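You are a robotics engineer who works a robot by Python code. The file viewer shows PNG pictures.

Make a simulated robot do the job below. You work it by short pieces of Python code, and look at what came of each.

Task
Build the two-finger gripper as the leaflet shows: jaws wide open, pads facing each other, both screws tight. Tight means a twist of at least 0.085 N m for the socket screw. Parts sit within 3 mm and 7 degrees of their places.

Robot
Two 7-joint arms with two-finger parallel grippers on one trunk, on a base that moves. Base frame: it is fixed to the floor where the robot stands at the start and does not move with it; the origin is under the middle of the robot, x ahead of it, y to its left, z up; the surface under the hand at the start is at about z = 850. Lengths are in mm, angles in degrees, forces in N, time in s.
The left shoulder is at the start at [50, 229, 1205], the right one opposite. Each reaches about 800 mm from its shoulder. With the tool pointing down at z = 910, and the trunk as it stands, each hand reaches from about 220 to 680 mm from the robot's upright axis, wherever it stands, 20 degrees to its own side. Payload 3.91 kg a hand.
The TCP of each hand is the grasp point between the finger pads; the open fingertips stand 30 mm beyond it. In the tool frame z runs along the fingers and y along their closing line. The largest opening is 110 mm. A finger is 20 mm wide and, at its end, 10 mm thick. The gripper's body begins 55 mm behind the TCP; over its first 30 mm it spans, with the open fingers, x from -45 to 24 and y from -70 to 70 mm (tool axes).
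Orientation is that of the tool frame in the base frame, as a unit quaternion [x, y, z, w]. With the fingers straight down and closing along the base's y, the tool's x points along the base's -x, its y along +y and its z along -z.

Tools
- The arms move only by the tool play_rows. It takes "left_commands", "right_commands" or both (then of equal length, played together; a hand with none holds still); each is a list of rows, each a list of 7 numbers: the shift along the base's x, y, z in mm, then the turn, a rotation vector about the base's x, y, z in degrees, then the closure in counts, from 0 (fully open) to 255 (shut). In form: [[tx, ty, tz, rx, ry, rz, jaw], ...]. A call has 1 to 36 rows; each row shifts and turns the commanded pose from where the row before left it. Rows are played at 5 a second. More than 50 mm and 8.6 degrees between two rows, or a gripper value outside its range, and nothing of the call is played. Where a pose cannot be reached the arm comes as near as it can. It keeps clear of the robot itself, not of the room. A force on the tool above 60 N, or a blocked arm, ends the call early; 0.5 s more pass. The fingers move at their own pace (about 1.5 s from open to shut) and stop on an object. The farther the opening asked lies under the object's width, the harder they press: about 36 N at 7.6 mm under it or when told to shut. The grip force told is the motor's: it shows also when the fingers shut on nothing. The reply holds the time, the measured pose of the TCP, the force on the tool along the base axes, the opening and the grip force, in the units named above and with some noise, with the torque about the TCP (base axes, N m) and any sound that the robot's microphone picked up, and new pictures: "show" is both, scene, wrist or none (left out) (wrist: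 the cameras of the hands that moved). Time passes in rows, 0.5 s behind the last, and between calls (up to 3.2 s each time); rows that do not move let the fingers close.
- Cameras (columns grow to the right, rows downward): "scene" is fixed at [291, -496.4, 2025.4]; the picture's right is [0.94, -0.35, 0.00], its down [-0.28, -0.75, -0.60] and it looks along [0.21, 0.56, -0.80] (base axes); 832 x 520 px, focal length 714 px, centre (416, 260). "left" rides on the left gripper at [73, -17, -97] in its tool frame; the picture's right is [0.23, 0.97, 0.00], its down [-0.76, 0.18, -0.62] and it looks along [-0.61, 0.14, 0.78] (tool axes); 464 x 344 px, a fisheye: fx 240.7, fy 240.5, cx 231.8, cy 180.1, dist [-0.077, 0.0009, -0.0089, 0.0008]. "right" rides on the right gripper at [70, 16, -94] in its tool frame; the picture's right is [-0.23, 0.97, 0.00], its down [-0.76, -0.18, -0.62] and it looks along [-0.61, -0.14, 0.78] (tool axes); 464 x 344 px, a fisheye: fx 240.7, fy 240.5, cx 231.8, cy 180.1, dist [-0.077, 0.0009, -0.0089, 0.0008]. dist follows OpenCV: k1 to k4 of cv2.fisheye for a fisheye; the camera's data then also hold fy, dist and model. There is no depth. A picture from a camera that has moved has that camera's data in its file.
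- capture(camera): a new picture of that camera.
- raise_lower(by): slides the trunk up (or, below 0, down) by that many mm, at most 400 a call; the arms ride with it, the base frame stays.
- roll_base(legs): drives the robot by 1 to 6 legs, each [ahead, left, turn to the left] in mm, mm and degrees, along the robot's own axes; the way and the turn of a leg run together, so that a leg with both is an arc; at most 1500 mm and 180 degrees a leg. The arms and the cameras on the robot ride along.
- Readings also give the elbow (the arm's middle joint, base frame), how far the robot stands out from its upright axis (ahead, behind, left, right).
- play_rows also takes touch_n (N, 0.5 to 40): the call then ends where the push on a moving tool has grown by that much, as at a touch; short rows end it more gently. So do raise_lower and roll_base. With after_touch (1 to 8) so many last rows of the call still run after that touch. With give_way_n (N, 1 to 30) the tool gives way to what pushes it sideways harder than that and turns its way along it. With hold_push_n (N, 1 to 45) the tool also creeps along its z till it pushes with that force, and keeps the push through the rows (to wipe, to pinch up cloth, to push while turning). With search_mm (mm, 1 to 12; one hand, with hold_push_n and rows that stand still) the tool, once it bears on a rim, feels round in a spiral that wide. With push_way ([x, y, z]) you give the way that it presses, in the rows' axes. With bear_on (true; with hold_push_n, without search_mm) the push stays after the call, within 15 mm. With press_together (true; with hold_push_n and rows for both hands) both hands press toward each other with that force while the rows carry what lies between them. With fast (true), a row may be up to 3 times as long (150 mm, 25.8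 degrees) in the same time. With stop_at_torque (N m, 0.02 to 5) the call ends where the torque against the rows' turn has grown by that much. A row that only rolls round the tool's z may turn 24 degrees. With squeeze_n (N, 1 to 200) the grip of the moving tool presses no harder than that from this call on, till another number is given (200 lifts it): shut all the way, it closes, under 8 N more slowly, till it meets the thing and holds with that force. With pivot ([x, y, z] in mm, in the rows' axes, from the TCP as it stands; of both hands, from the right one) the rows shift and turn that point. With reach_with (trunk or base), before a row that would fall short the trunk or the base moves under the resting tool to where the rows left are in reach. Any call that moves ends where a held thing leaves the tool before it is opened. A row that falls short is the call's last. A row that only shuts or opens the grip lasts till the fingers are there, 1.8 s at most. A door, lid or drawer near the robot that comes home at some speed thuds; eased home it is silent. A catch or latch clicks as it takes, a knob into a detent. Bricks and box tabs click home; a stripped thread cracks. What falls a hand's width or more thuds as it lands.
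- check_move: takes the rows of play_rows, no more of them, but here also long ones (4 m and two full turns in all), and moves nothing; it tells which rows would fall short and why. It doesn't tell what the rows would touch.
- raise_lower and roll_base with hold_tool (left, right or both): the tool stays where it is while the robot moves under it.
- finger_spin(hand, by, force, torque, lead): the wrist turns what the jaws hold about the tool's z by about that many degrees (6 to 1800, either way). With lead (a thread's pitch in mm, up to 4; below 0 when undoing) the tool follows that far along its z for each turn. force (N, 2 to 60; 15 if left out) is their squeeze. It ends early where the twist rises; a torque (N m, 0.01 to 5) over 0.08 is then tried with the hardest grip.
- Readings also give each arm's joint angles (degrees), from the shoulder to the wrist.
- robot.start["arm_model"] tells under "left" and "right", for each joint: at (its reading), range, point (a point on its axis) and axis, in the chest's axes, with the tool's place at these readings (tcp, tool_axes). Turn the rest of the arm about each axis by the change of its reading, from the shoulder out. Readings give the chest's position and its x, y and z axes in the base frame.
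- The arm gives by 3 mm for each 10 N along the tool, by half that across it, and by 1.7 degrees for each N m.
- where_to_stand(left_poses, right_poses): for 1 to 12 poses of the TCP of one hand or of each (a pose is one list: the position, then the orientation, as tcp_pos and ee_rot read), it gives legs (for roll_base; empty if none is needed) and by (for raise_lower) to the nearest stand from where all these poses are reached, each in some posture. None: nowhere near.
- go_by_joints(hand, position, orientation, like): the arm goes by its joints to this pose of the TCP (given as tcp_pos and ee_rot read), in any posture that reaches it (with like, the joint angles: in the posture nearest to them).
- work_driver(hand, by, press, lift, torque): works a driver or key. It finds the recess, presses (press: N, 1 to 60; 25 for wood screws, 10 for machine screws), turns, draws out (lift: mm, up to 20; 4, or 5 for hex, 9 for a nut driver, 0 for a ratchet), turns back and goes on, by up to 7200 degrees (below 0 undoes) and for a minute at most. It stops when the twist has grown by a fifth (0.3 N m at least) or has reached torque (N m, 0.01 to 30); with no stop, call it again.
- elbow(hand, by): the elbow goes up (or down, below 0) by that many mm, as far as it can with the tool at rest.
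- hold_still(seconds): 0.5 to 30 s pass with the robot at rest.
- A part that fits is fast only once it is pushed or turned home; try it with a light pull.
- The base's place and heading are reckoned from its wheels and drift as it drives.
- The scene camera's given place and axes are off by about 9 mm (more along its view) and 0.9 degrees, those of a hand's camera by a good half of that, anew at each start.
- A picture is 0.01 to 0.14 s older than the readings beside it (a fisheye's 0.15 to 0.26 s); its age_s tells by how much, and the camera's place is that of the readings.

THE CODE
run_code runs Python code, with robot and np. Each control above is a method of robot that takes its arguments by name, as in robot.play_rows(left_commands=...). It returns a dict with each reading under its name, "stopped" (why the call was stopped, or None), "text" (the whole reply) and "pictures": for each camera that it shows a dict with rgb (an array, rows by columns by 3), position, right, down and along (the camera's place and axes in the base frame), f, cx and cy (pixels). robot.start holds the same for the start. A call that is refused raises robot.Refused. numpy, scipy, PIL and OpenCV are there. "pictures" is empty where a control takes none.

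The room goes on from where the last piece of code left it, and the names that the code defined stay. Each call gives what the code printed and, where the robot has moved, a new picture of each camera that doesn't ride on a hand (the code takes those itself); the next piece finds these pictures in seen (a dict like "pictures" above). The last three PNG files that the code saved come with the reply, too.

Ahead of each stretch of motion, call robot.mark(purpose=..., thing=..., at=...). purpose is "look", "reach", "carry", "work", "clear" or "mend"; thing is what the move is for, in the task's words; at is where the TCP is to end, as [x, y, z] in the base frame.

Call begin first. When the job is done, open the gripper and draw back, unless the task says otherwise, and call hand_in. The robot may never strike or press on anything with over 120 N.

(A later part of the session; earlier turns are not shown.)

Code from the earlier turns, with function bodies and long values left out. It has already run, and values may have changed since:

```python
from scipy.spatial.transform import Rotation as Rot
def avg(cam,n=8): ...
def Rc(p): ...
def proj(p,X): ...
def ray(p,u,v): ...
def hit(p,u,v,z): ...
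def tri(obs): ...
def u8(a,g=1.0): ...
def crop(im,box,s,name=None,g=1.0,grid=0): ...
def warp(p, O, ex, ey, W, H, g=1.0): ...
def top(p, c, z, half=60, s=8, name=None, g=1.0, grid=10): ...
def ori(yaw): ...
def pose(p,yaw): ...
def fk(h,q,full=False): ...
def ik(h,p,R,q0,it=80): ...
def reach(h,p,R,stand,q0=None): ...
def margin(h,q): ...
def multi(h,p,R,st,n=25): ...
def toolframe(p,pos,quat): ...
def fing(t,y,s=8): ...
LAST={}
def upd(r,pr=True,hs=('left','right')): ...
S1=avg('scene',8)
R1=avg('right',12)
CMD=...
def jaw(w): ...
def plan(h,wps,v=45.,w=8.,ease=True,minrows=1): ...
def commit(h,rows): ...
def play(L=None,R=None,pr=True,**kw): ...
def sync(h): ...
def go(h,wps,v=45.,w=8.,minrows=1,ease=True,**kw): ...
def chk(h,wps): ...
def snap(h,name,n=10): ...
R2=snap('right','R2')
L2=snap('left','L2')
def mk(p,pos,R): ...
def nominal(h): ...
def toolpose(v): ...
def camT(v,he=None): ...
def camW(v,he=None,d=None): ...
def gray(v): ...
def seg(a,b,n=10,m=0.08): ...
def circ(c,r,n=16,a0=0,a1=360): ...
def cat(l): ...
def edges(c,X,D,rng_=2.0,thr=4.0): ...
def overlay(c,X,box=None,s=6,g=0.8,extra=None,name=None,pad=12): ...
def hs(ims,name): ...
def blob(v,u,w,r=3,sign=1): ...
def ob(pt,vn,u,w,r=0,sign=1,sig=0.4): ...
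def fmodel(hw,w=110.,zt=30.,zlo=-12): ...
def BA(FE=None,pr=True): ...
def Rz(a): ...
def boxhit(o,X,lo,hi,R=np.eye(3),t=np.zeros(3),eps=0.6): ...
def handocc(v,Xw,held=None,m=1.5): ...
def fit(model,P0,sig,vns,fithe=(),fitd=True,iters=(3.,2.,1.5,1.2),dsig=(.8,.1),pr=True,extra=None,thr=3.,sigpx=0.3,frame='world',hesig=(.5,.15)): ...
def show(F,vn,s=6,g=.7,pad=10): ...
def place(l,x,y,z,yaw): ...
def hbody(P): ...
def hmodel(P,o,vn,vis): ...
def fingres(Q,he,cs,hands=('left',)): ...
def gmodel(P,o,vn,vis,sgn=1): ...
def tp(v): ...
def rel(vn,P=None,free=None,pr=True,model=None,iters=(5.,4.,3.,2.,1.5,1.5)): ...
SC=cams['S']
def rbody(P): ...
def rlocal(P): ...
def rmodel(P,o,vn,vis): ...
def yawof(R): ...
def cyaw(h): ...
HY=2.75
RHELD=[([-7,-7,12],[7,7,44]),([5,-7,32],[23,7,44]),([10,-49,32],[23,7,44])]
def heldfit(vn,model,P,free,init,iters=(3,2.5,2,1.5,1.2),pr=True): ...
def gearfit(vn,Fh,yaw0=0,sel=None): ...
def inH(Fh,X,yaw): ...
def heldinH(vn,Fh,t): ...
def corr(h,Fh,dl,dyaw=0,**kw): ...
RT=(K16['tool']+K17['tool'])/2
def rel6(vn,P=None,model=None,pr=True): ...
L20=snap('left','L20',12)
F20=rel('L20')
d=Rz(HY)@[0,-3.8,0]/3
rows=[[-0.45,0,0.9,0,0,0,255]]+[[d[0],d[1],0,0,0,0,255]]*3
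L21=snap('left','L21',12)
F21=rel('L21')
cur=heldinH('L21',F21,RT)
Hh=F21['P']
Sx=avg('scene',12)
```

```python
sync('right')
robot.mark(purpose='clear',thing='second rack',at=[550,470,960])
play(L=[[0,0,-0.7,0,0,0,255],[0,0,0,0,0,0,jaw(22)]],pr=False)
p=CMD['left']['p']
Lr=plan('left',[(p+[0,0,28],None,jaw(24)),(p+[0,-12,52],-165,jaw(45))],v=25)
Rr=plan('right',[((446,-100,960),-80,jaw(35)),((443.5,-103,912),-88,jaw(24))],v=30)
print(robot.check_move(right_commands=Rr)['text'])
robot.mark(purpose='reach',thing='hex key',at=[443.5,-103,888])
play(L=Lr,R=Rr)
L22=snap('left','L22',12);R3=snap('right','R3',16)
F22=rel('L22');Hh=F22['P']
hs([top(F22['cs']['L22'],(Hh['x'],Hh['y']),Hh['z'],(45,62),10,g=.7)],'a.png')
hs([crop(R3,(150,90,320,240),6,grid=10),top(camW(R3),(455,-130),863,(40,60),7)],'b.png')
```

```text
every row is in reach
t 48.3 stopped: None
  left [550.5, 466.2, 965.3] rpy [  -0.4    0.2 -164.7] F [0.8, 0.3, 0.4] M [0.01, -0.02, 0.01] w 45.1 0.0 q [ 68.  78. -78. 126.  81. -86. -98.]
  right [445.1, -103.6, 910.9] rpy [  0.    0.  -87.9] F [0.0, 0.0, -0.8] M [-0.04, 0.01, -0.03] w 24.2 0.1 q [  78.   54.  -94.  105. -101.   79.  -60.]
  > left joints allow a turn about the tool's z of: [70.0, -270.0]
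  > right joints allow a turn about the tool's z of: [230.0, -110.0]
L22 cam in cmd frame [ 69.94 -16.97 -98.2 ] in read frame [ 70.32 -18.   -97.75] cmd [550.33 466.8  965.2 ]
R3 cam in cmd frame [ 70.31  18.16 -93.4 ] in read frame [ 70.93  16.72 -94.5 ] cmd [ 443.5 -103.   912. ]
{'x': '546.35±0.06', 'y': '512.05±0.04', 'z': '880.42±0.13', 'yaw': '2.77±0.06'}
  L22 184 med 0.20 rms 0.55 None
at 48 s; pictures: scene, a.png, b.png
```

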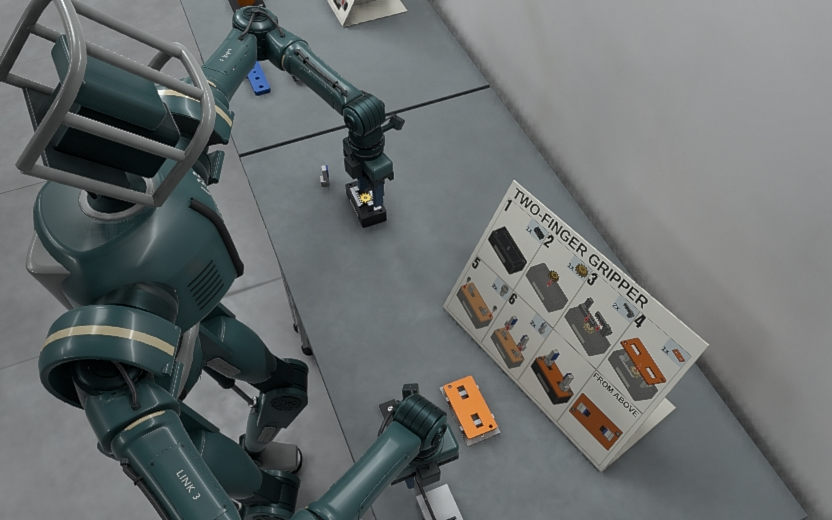

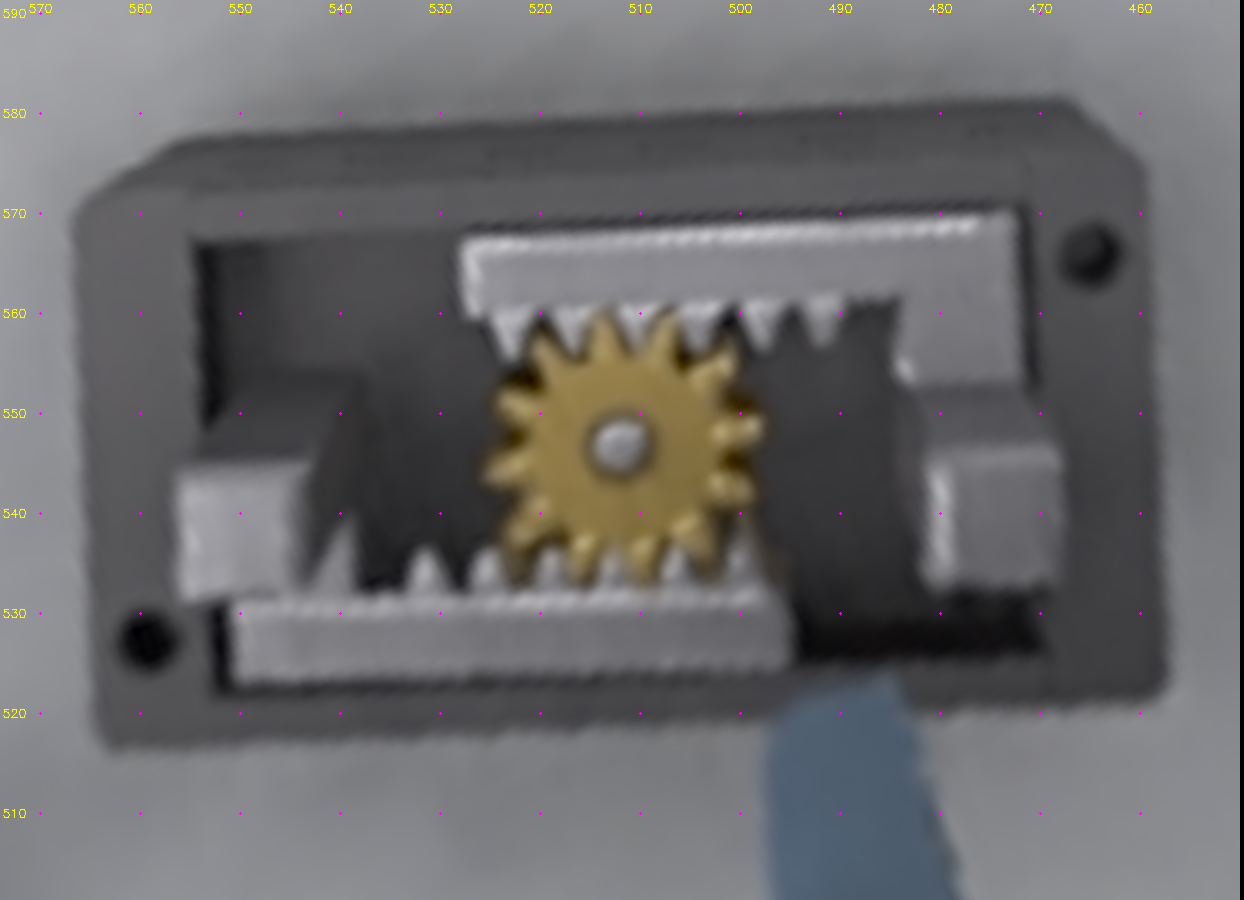

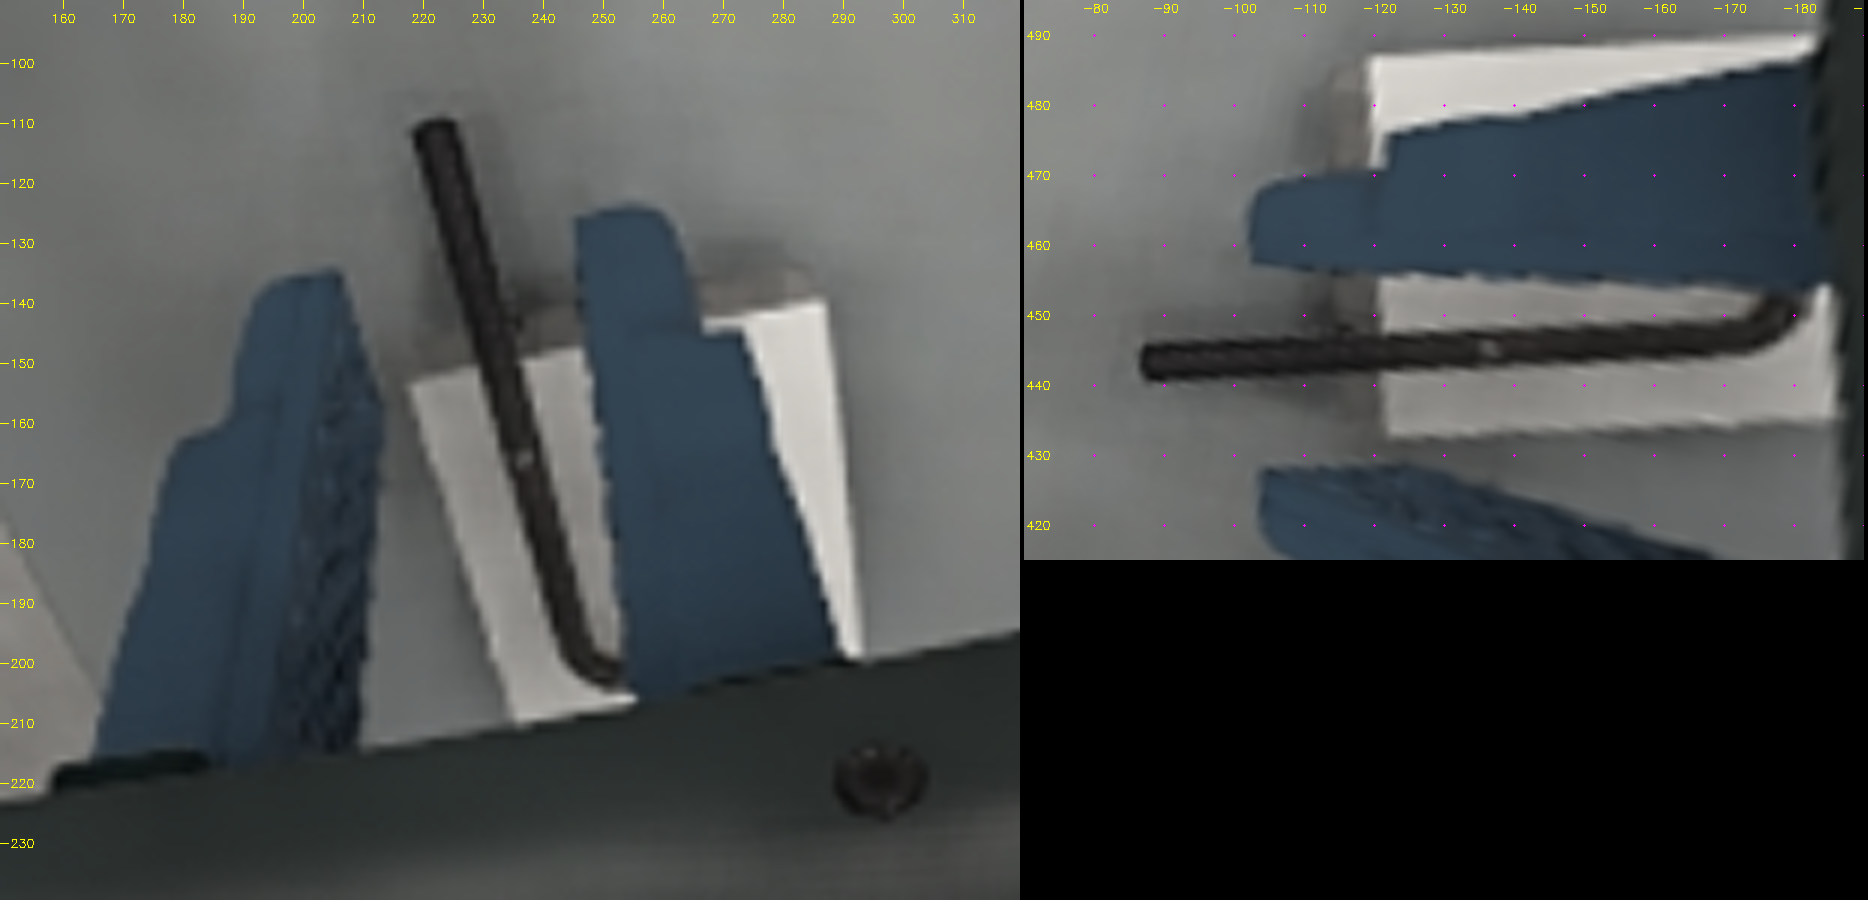

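```python
c2,c3=camW(R2),camW(R3)
for nm,a,b in [('tip',(202.7,73.3),(221.5,109.8)),('c1',(175.3,82.3),(217,153.5)),('c2',(201.5,112.3),(287,139.3)),('c3',(140,112.3),(235,210.3)),('bend',(152.7,114.5),(247.5,199))]:
    print(nm,tri([(c2,*a),(c3,*b)]))
print([hit(c3,284,133.5,z) for z in (848,850,852)])
print(toolpose(R3)[0],yawof(toolpose(R3)[1]))
```

```text
tip (array([443.17, -85.77, 864.68]), [np.float64(0.34004324990920526), np.float64(0.34004324990914875)])
c1 (array([ 432.33, -120.87,  864.12]), [np.float64(0.21346323868990977), np.float64(0.21346323868978387)])
c2 (array([ 486.71, -118.28,  864.11]), [np.float64(0.16300934628255198), np.float64(0.16300934628245267)])
c3 (array([ 434.84, -188.57,  860.97]), [np.float64(0.5190411973093618), np.float64(0.5190411973093434)])
bend (array([ 448.81, -174.88,  862.6 ]), [np.float64(0.6567056614529879), np.float64(0.6567056614529106)])
[array([ 487.57, -122.06,  848.  ]), array([ 487.24, -120.93,  850.  ]), array([ 486.91, -119.81,  852.  ])]
[ 445.02 -103.    912.38] -87.85868995305424
at 48 s; pictures: none, as the robot has not moved
```

```python
p=CMD['right']['p']
go('right',[(p+[-1.0,-1.5,-25],-87.8,jaw(18))],v=10)
play(R=[[0,0,0,0,0,0,255]])
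KEYPICK=dict(p=np.array(LAST['right_tcp_pos']),cmd=CMD['right']['p'].copy(),R=CMD['right']['R'])
R4=snap('right','R4',16)
hs([crop(R4,(170,100,320,240),7,grid=10,g=.7)],'a.png')
```

```text
t 49.5 stopped: None
  right [443.8, -102.8, 886.1] rpy [ -0.1  -0.1 -88.1] F [0.0, -1.3, 0.1] M [0.0, -0.02, 0.03] w 18.9 0.1 q [  77.   53.  -97.  103. -102.   75.  -59.]
  > right joints allow a turn about the tool's z of: [230.0, -110.0]
t 50.0 stopped: None
  right [443.8, -102.8, 886.1] rpy [ -0.1  -0.1 -88.1] F [-0.2, -0.3, 0.2] M [-0.02, -0.01, -0.02] w 4.4 36.2 q [  77.   53.  -97.  103. -102.   75.  -59.]
  > right joints allow a turn about the tool's z of: [230.0, -110.0]
R4 cam in cmd frame [ 71.58  17.46 -91.1 ] in read frame [ 69.88  15.65 -92.12] cmd [ 442.5 -104.5  887. ]
at 50 s; pictures: scene, a.png
```

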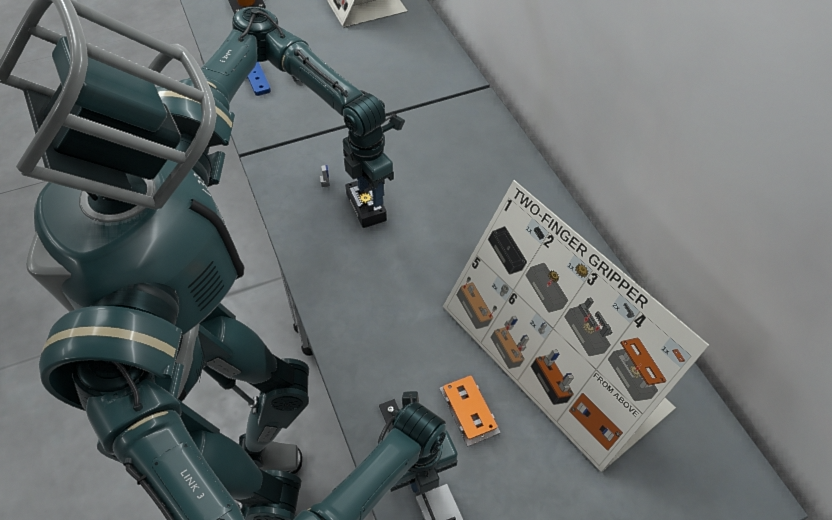

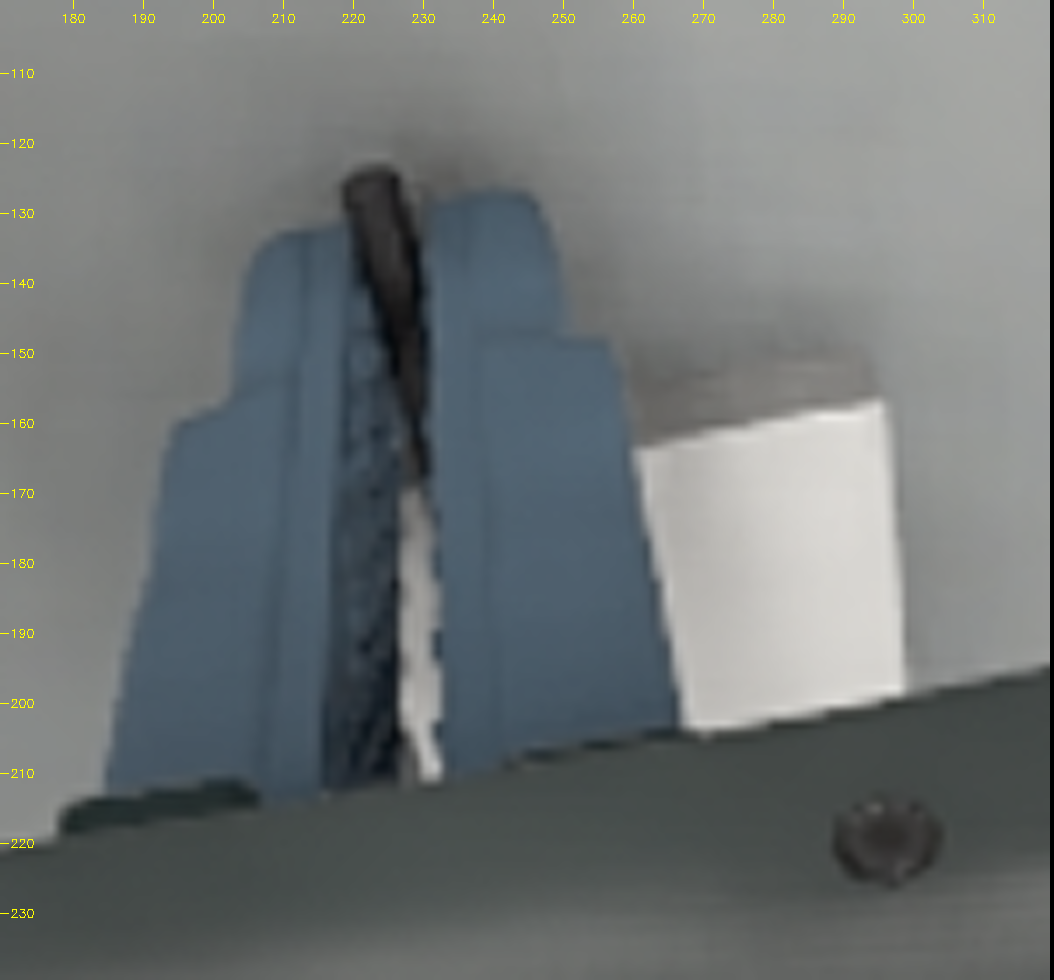

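```python
def stand(): 
    c=LAST['chest position'];ax=np.array(LAST['chest axes']);return (c[0],c[1],np.degrees(np.arctan2(ax[0][1],ax[0][0])),c[2])
print(stand(),LAST['chest axes'])
def horiz(phi):
    z=np.array([np.cos(np.radians(phi)),np.sin(np.radians(phi)),0]);x=np.array([0,0,-1.]);return Rot.from_matrix(np.c_[x,np.cross(z,x),z])
def simpath(h,wps,q=None,every=2,start=None):
    sv=dict(CMD[h])
    if start: CMD[h].update(start)
    rows=plan(h,wps);q=np.array(LAST[h+'_joint angles']) if q is None else q
    st=stand();Rb=Rz(st[2])
    for i,r in enumerate(rows):
        commit(h,[r]);q,e=reach(h,CMD[h]['p'],CMD[h]['R'].as_matrix(),st,q)
        if i%every==0 or i==len(rows)-1: print('   ',i,CMD[h]['p'].round(0),q.round(0),round(e,1),'elbow',(Rb@fk(h,q,True)[2][3]+[st[0],st[1],st[3]]).round(0))
    end=dict(CMD[h]);CMD[h]=sv;return q,end
p=CMD['right']['p']
for phi in (0,30,-40):
    print('phi',phi)
    q,end=simpath('right',[(p+[0,0,30],None,None),((420,-280,1000),None,None),((520,120,1015),horiz(phi),None)],every=4)
pl=CMD['left']['p']
print('left');simpath('left',[((520,300,980),-130,jaw(70)),((574,-8,945),-87.5,jaw(80))],every=3)
```

```text
(114.5, 276.7, np.float64(-19.810305277539587), 1204.5) [[0.9408, -0.3389, 0.0], [0.3389, 0.9408, 0.0], [0.0, 0.0, 1.0]]
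phi 0
    0 [ 442. -104.  912.] [  80.   54.  -96.  105. -100.   78.  -59.] 0.0 elbow [ 186. -247. 1167.]
    4 [ 423. -260.  991.] [ 88.  67. -92.  91. -91.  87. -88.] 0.0 elbow [ 122. -264. 1199.]
    8 [ 443. -186. 1004.] [  88.   69.  -93.  117. -114.   77.  -77.] 0.0 elbow [ 110. -265. 1199.]
    12 [ 470.  -79. 1008.] [  83.   59.  -99.  134. -152.   79.  -63.] 0.0 elbow [ 164. -255. 1181.]
    16 [ 497.   28. 1012.] [ 117.    8. -145.  134. -162.   89.  -19.] 18.0 elbow [ 339.  -84. 1328.]
    20 [ 520.  120. 1015.] [ 115.  -16. -145.  125. -162.  101.  -22.] 38.3 elbow [ 375.   40. 1313.]
phi 30
    0 [ 442. -104.  911.] [  80.   54.  -96.  105. -100.   78.  -59.] 0.0 elbow [ 186. -247. 1167.]
    4 [ 423. -255.  988.] [ 88.  67. -92.  92. -91.  86. -87.] 0.0 elbow [ 123. -264. 1198.]
    8 [ 439. -205. 1003.] [  87.   73.  -91.  112. -105.   72.  -87.] 0.0 elbow [  91. -266. 1199.]
    12 [ 461. -115. 1006.] [  82.   72.  -94.  130. -136.   58.  -79.] 0.0 elbow [  92. -266. 1187.]
    16 [ 484.  -25. 1010.] [  12.   45.  -28.  136. -162.   58. -119.] 0.3 elbow [  73. -178.  988.]
    20 [ 506.   65. 1013.] [   4.   30.  -29.  130. -161.   34. -158.] 0.0 elbow [  70. -105.  932.]
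    23 [ 520.  120. 1015.] [  14.   32.  -43.  122. -158.   17. -168.] 0.0 elbow [ 106. -128.  947.]
phi -40
    0 [ 442. -104.  911.] [  80.   54.  -96.  105. -100.   78.  -59.] 0.0 elbow [ 186. -247. 1167.]
    4 [ 423. -256.  989.] [ 88.  67. -92.  92. -91.  86. -87.] 0.0 elbow [ 123. -264. 1198.]
    8 [ 446. -175. 1004.] [  90.   62.  -95.  116. -117.   87.  -66.] 0.0 elbow [ 148. -260. 1203.]
    12 [ 478.  -50. 1009.] [  88.   36. -105.  126. -145.  108.  -46.] 0.0 elbow [ 274. -201. 1191.]
    16 [ 509.   75. 1013.] [ 106.  -10. -135.  114. -134.  113.  -21.] 0.0 elbow [ 385.    9. 1273.]
    18 [ 520.  120. 1015.] [ 107.  -21. -138.  107. -133.  113.  -23.] 10.0 elbow [ 386.   67. 1272.]
left
    0 [547. 447. 967.] [ 69.  75. -77. 126.  82. -87. -91.] 0.0 elbow [ 426.  722. 1174.]
    3 [527. 339. 977.] [ 72.  54. -77. 124.  80. -94. -50.] 0.0 elbow [ 498.  637. 1147.]
    6 [534. 219. 971.] [ 73.  31. -78. 108.  77. -97. -25.] 0.0 elbow [ 537.  518. 1129.]
    9 [556.  94. 957.] [ 75.   7. -79.  78.  73. -95. -13.] 0.0 elbow [ 528.  393. 1126.]
    12 [574.  -8. 945.] [ 78. -18. -79.  36.  71. -89. -15.] 0.1 elbow [ 468.  273. 1146.]
at 50 s; pictures: none, as the robot has not moved
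```

```python
Rw=plan('right',[(p+[0,0,30],None,None),((420,-290,1000),None,None)])
for tgt,yw in [((574,-8,945),-87.5),((574,-8,893),-87.5),((445,36,890),-60),((446,-4,890),-60),((446,-4,890),0)]:
    Lw=plan('left',[((520,300,980),-130,jaw(70)),((tgt[0],tgt[1],950),yw,None),(tgt,yw,None)])
    n=len(Lw)+6;Lw2=[[0]*6+[Lw[0][6]]]*6+Lw;Rw2=Rw+[[0]*6+[255]]*(n-len(Rw))
    print(tgt,robot.check_move(left_commands=Lw2,right_commands=Rw2)['text'])
st=stand();qw=np.array([88,70,-92,90,-91,87,-90.])
for pos in [(520,120,1015),(560,60,1015),(500,60,1015)]:
  for phi in (-40,-10,20,50,80):
    o=multi('right',pos,horiz(phi).as_matrix(),st,14)
    o=[(round(m),q.round(0)) for m,q in o if m>8];o.sort(key=lambda a:np.abs(a[1]-qw).max())
    print(pos,phi,o[:2])
```

```text
(574, -8, 945) every row is in reach
(574, -8, 893) every row is in reach
(445, 36, 890) every row is in reach
(446, -4, 890) every row is in reach
(446, -4, 890) every row is in reach
(520, 120, 1015) -40 [(22, array([ 18.,  -1., -64., 106., -73., -90.,  66.])), (16, array([ 26.,   3., -71., 106., -66., -99.,  70.]))]
(520, 120, 1015) -10 [(11, array([-15., -12., -33., 122., -47., -26.,  24.])), (15, array([-12.,  -8., -35., 122., -51., -31.,  32.]))]
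(520, 120, 1015) 20 [(20, array([  7.,  24., -39., 124.,  -1., -24.,  24.])), (20, array([ 12.,  29., -46., 124., -13., -25.,  40.]))]
(520, 120, 1015) 50 [(32, array([ 59.,  49., -89., 112.,  48.,  13.,  14.])), (32, array([ 47.,  48., -75., 112.,   6.,   9.,  51.]))]
(520, 120, 1015) 80 [(18, array([  91.,   33., -129.,   90.,   34.,   55.,   42.])), (54, array([ 67.,  40., -92.,  90.,  -4.,  49.,  68.]))]
(560, 60, 1015) -40 [(22, array([ 32.,  10., -67., 105., -57., -93.,  74.])), (21, array([ 32.,  10., -67., 105., -56., -94.,  74.]))]
(560, 60, 1015) -10 [(11, array([ -6., -12., -21., 118., -24., -26.,   7.])), (26, array([  4.,   7., -35., 118., -42., -38.,  43.]))]
(560, 60, 1015) 20 [(28, array([ 15.,  30., -37., 116.,  15., -18.,  19.])), (28, array([ 15.,  31., -37., 116.,  14., -18.,  20.]))]
(560, 60, 1015) 50 [(16, array([  78.,   48., -109.,  100., -131.,  -29., -156.])), (13, array([  81.,   47., -114.,  100., -127.,  -31., -159.]))]
(560, 60, 1015) 80 [(14, array([  92.,   29., -133.,   74.,   35.,   69.,   47.])), (34, array([  82.,   35., -113.,   74.,   16.,   64.,   58.]))]
(500, 60, 1015) -40 [(28, array([ 13.,   9., -58., 116., -70., -85.,  65.])), (27, array([ 16.,  10., -61., 116., -68., -88.,  66.]))]
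(500, 60, 1015) -10 [(10, array([-19., -13., -20., 129., -15., -23.,  -5.])), (15, array([ -4.,  14., -38., 129., -47., -42.,  48.]))]
(500, 60, 1015) 20 [(17, array([ -0.,  30., -27., 127.,  25., -20.,   3.])), (17, array([ -4.,  23., -21., 127.,  39., -24., -16.]))]
(500, 60, 1015) 50 [(12, array([  71.,   58., -105.,  112., -134.,  -25., -160.])), (9, array([  75.,   57., -109.,  112., -130.,  -27., -163.]))]
(500, 60, 1015) 80 [(24, array([  88.,   43., -123.,   90.,   22.,   60.,   49.])), (28, array([  85.,   44., -119.,   90.,   18.,   59.,   52.]))]
at 50 s; pictures: scene
```

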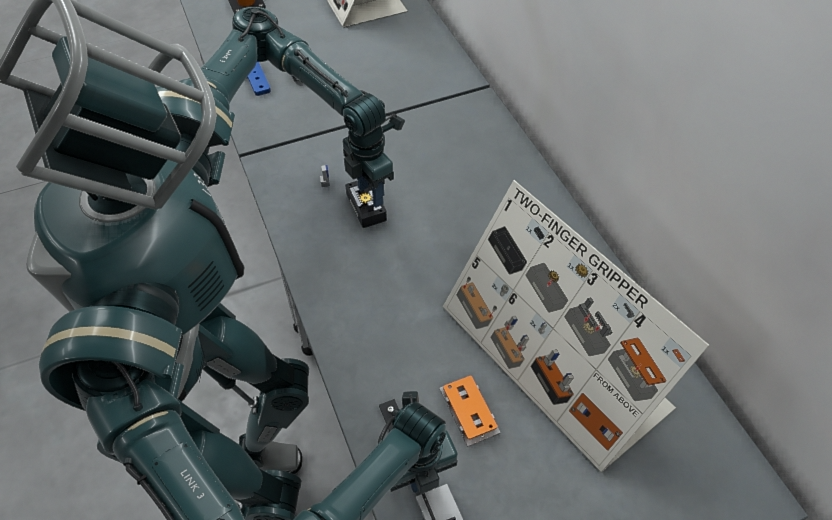

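```python
robot.mark(purpose='reach',thing='cover',at=[574,-8,892])
p=CMD['right']['p']
Rw=plan('right',[(p+[0,0,25],None,None),((435,-170,965),None,None),((420,-290,1000),None,None)],v=36)
Lw=plan('left',[((525,300,985),-130,jaw(70)),((560,60,965),-92,jaw(80)),((574,-8,940),-87.5,jaw(80))],v=38)
print(len(Rw),len(Lw))
n=len(Lw);print(robot.check_move(left_commands=Lw,right_commands=Rw+[[0]*6+[255]]*(n-len(Rw)))['text'])
play(L=Lw,R=Rw)
L23=snap('left','L23',16)
hs([crop(L23,(100,20,380,220),5,grid=10)],'a.png');top(camW(L23),(574,-8),866,(50,75),9,'b.png')
```

```text
8 14
every row is in reach
t 53.4 stopped: None
  left [574.1, -6.8, 939.0] rpy [ -0.2   0.2 -87.2] F [0.2, -0.3, 0.7] M [0.03, 0.02, -0.01] w 79.9 0.0 q [ 77. -18. -80.  35.  72. -88. -15.]
  right [420.6, -288.7, 1001.7] rpy [ -0.1  -0.1 -88.1] F [0.1, -0.8, -0.1] M [0.01, -0.02, 0.01] w 4.4 35.9 q [ 88.  67. -90.  85. -91.  88. -94.]
  > left joints allow a turn about the tool's z of: [150.0, -190.0]
  > right joints allow a turn about the tool's z of: [260.0, -70.0]
L23 cam in cmd frame [ 74.45 -17.97 -96.8 ] in read frame [ 73.62 -18.07 -97.54] cmd [574.  -8. 940.]
at 53 s; pictures: scene, a.png, b.png
```

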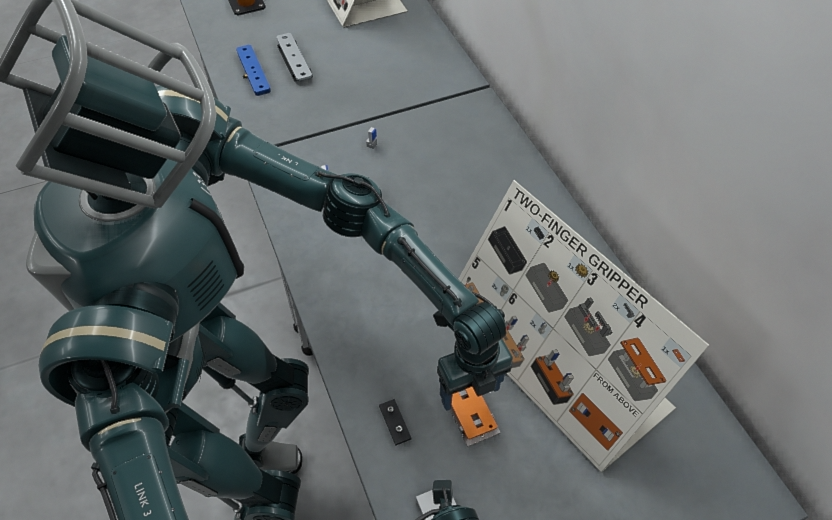

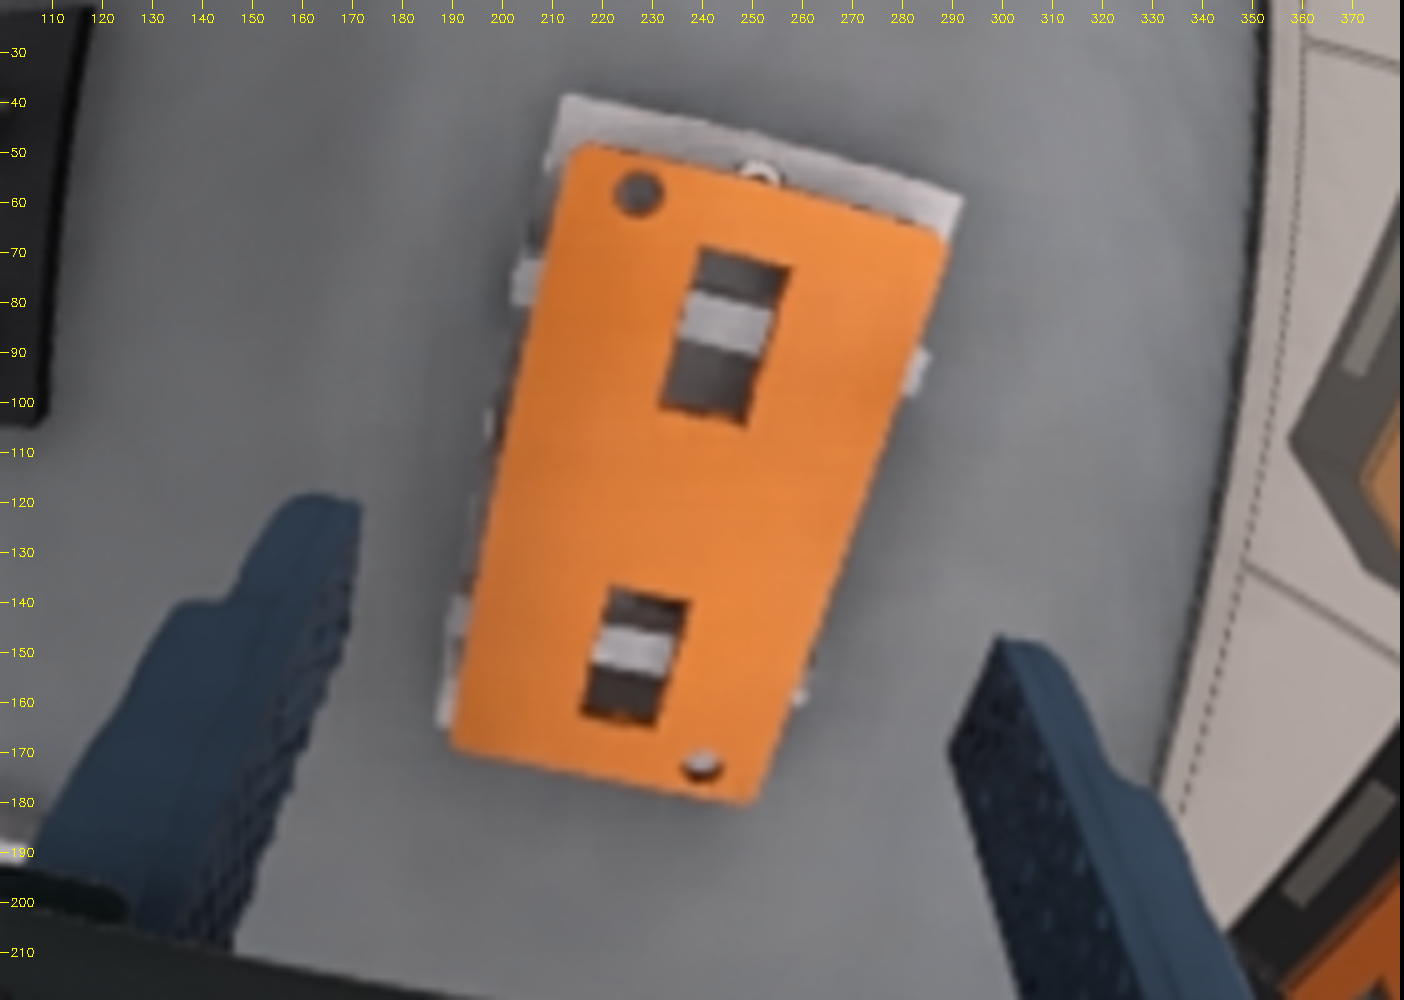

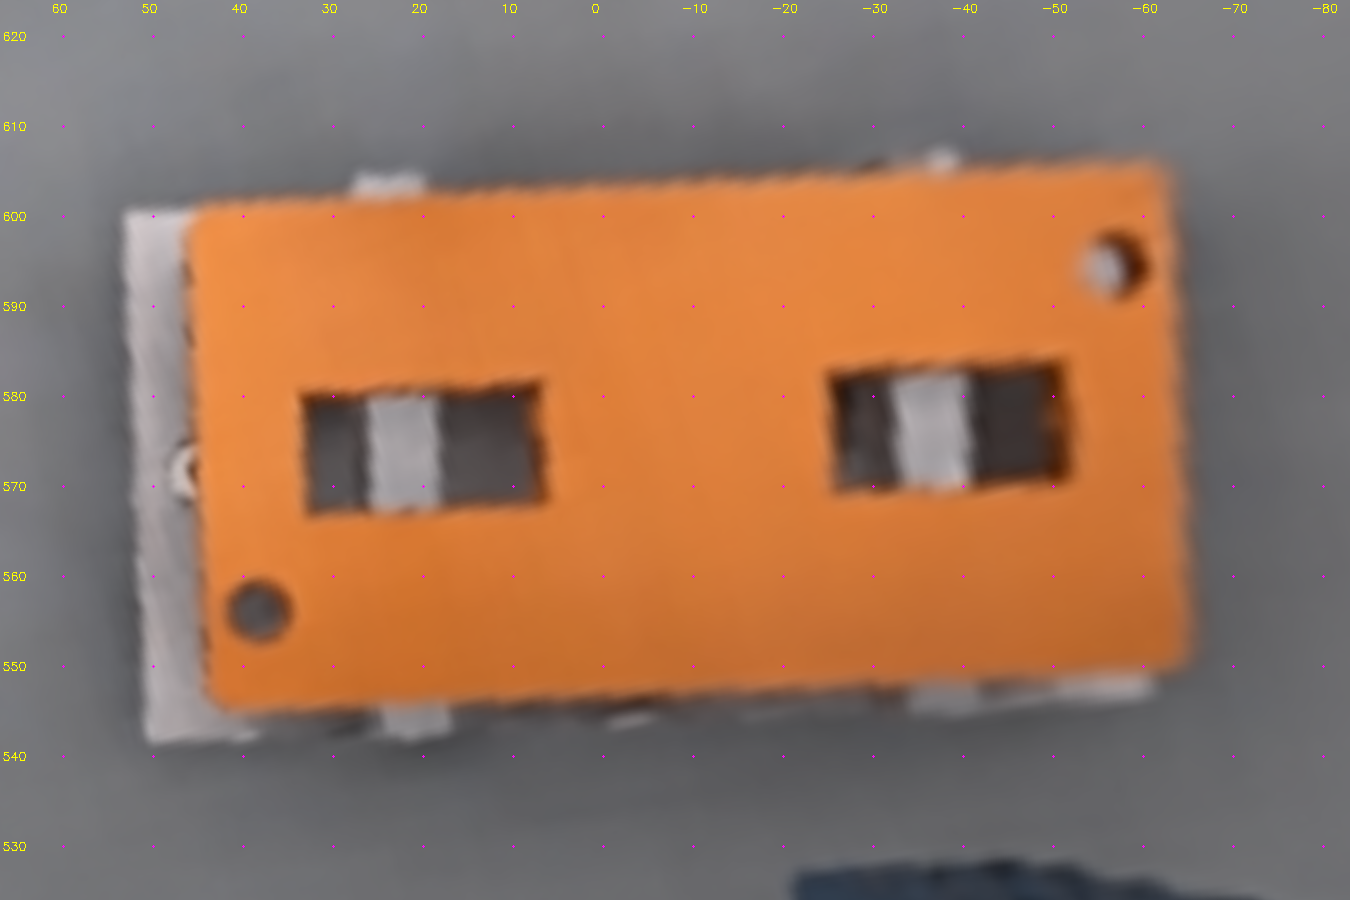

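```python
def clocal(P):
    a,b=P['a'],P['b'];l=[]
    for s in(-1,1):
        l+=[seg([s*b,-a,0],[s*b,a,0],24),seg([-b,s*a,0],[b,s*a,0],14,.1),circ([s*P['hx'],-s*P['hy'],0],P['hr'],12)]
        for t in(-1,1): l.append(seg([t*P['sx'],s*P['s0'],0],[t*P['sx'],s*P['s1'],0],8,.12))
        for y in(P['s0'],P['s1']): l.append(seg([-P['sx'],s*y,0],[P['sx'],s*y,0],5,.2))
    return l
def cmodel(P,o,vn,vis): return place(clocal(P),P['x'],P['y'],P['z'],P['yaw'])
CP0=dict(x=575.2,y=-9.3,z=867,yaw=2.6,a=54,b=28,hx=16.9,hy=48.1,hr=3.4,sx=6.7,s0=16,s1=42.4)
CF=fit(cmodel,CP0,dict(x=3,y=3,z=4,yaw=2,a=1,b=1,hr=.5,sx=.5,s0=1,s1=1,hx=.15,hy=.1),['L23'],fitd=False,iters=(3,2,1.5,1.2),thr=6)
hs([show(CF,'L23',7)],'a.png');CP=dict(CF['P'])
print(toolpose(L23)[0],yawof(toolpose(L23)[1]))
c=camW(L23)
print('plate corner',tri([(c,292,58.5),(camW(R2),327,84)]),tri([(c,212,38),(camW(R2),327,84)]))
print('screws',tri([(camW(L2),91.6,92.3),(camW(R2),288,27.5)]),tri([(camW(L2),63.1,98.9),(camW(R2),260.7,41.7)]))
crop(L23,(0,0,160,140),7,'b.png',grid=10,g=.7)
```

```text
{'x': '575.29±0.07', 'y': '-8.92±0.19', 'z': '867.26±0.44', 'yaw': '2.56±0.06', 'a': '54.10±0.15', 'b': '28.11±0.08', 'hr': '3.58±0.06', 'sx': '6.78±0.06', 's0': '15.87±0.10', 's1': '42.41±0.15', 'hx': '17.00±0.09', 'hy': '48.08±0.10'}
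  L23 152 med 0.13 rms 0.26 None
[574.12  -6.84 938.97] -87.174399460852
plate corner (array([602.69,  59.28, 772.9 ]), [np.float64(25.79917281233263), np.float64(25.799172812332294)]) (array([540.81,  49.69, 854.13]), [np.float64(0.2148071247051269), np.float64(0.2148071247050859)])
screws (array([445.16,  36.89, 861.68]), [np.float64(0.786313731141343), np.float64(0.7863137311412418)]) (array([446.74,  -3.4 , 861.45]), [np.float64(0.989203427782439), np.float64(0.989203427782385)])
at 53 s; pictures: a.png, b.png
```

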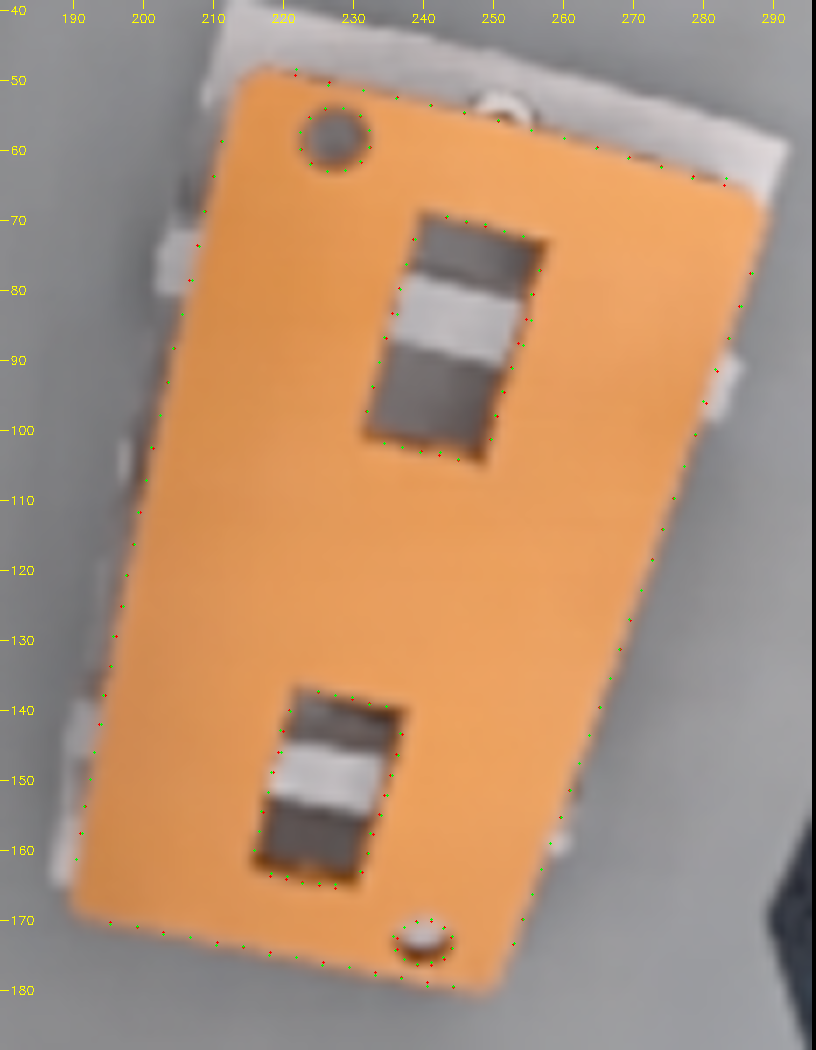

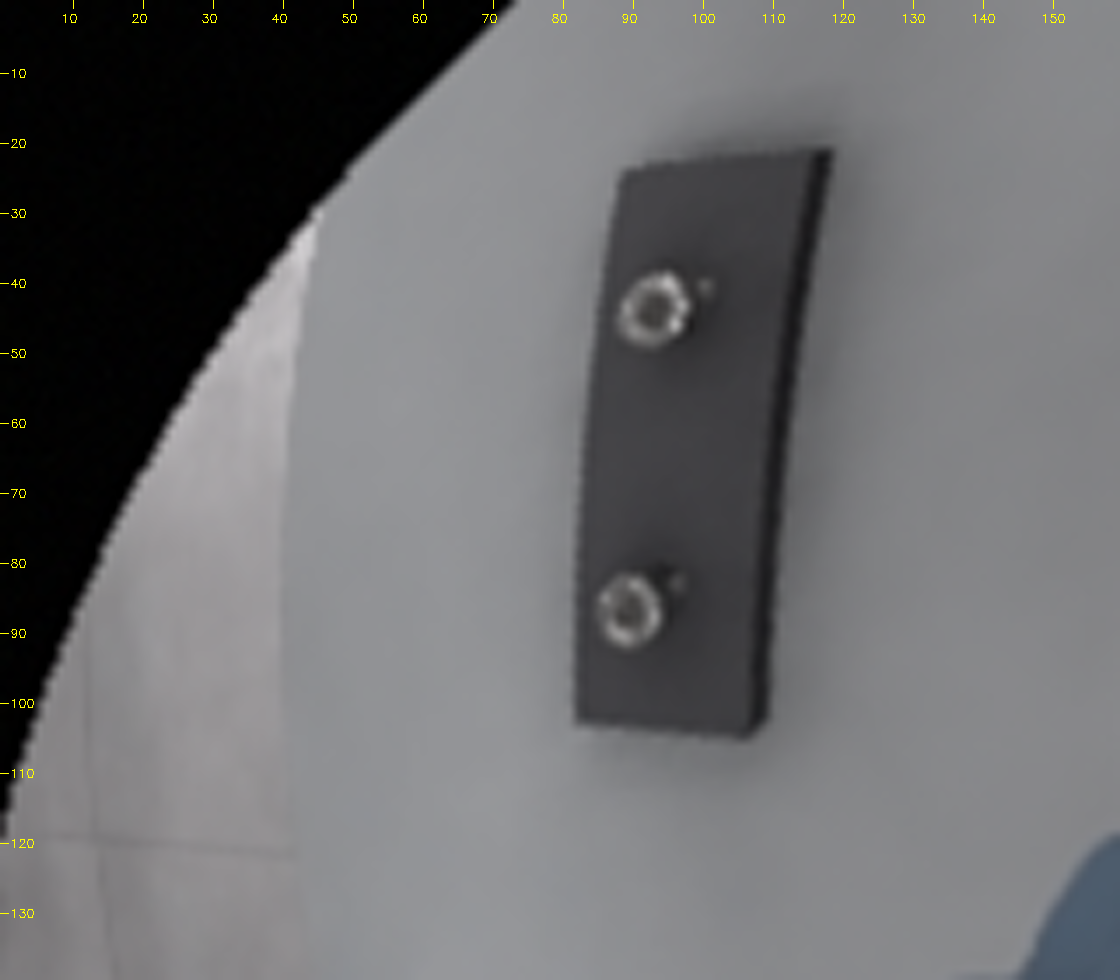

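```python
T,R=toolpose(L23);d=np.array([CP['x'],CP['y'],CP['z']+25.7])-T;dy=CP['yaw']-90-yawof(R);print(d,dy)
p=CMD['left']['p'];dR=Rot.from_euler('z',dy,degrees=True)
go('left',[(p+[d[0],d[1],-22],dR*CMD['left']['R'],jaw(72)),(p+d,None,jaw(68))],v=13)
L24=snap('left','L24',12)
K24=heldfit('L24',cmodel,CP,dict(x=2,y=2,z=2,yaw=2),[0,0,25.7,90],iters=(5,4,3,2,1.5,1.2))
hs([show(K24,'L24',6)],'a.png')
```

```text
[  1.17  -2.07 -46.01] -0.2624322722635526
t 55.0 stopped: None
  left [574.3, -8.2, 893.7] rpy [  0.    0.2 -87.7] F [-1.2, 0.8, -0.9] M [-0.02, -0.03, -0.03] w 72.1 0.1 q [ 73. -22. -81.  26.  70. -83. -20.]
  > left joints allow a turn about the tool's z of: [150.0, -190.0]
L24 cam in cmd frame [ 74.32 -17.58 -97.41] in read frame [ 72.7  -16.74 -97.5 ] cmd [575.17 -10.07 893.99]
{'x': '576.41±0.03', 'y': '-8.84±0.05', 'z': '866.89±0.09', 'yaw': '2.53±0.04'}
  L24 151 med 0.21 rms 0.30 None
in tool [ 0.26  1.09 26.7  90.22]
at 55 s; pictures: scene, a.png
```

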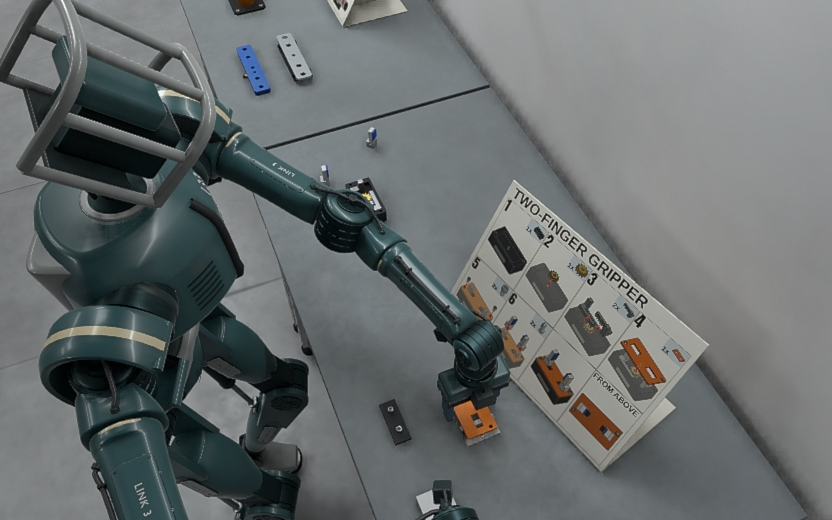

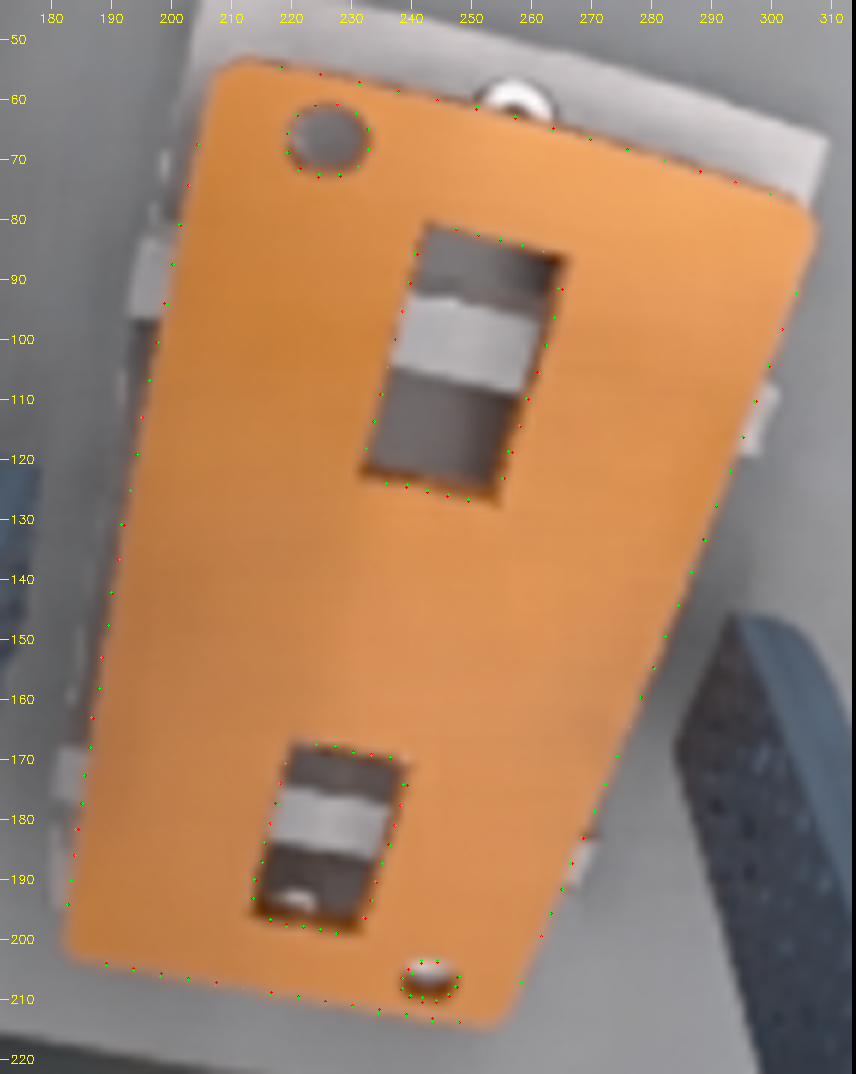

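```python
play(L=[[0.9,0.2,-0.8,0,0,0,jaw(62)],[0,0,0,0,0,0,255]],squeeze_n=25)
L25=snap('left','L25',12)
K25=heldfit('L25',cmodel,CP,dict(x=2,y=2,z=2,yaw=2),[0,0,25.9,90],iters=(4,3,2,1.5,1.2))
hs([show(K25,'L25',6,pad=25)],'a.png')
```

```text
t 56.1 stopped: None
  left [575.9, -9.1, 893.1] rpy [ -0.2   0.2 -87.7] F [0.1, 0.0, -0.2] M [0.02, -0.03, -0.02] w 55.5 24.0 q [ 73. -22. -81.  25.  70. -83. -20.]
  > left joints allow a turn about the tool's z of: [150.0, -190.0]
L25 cam in cmd frame [ 72.93 -17.93 -97.91] in read frame [ 72.44 -18.03 -97.74] cmd [576.07  -9.87 893.19]
{'x': '575.90±0.03', 'y': '-9.48±0.05', 'z': '866.68±0.10', 'yaw': '2.50±0.04'}
  L25 133 med 0.22 rms 0.30 None
in tool [ 0.69  0.21 26.48 90.24]
at 56 s; pictures: scene, a.png
```

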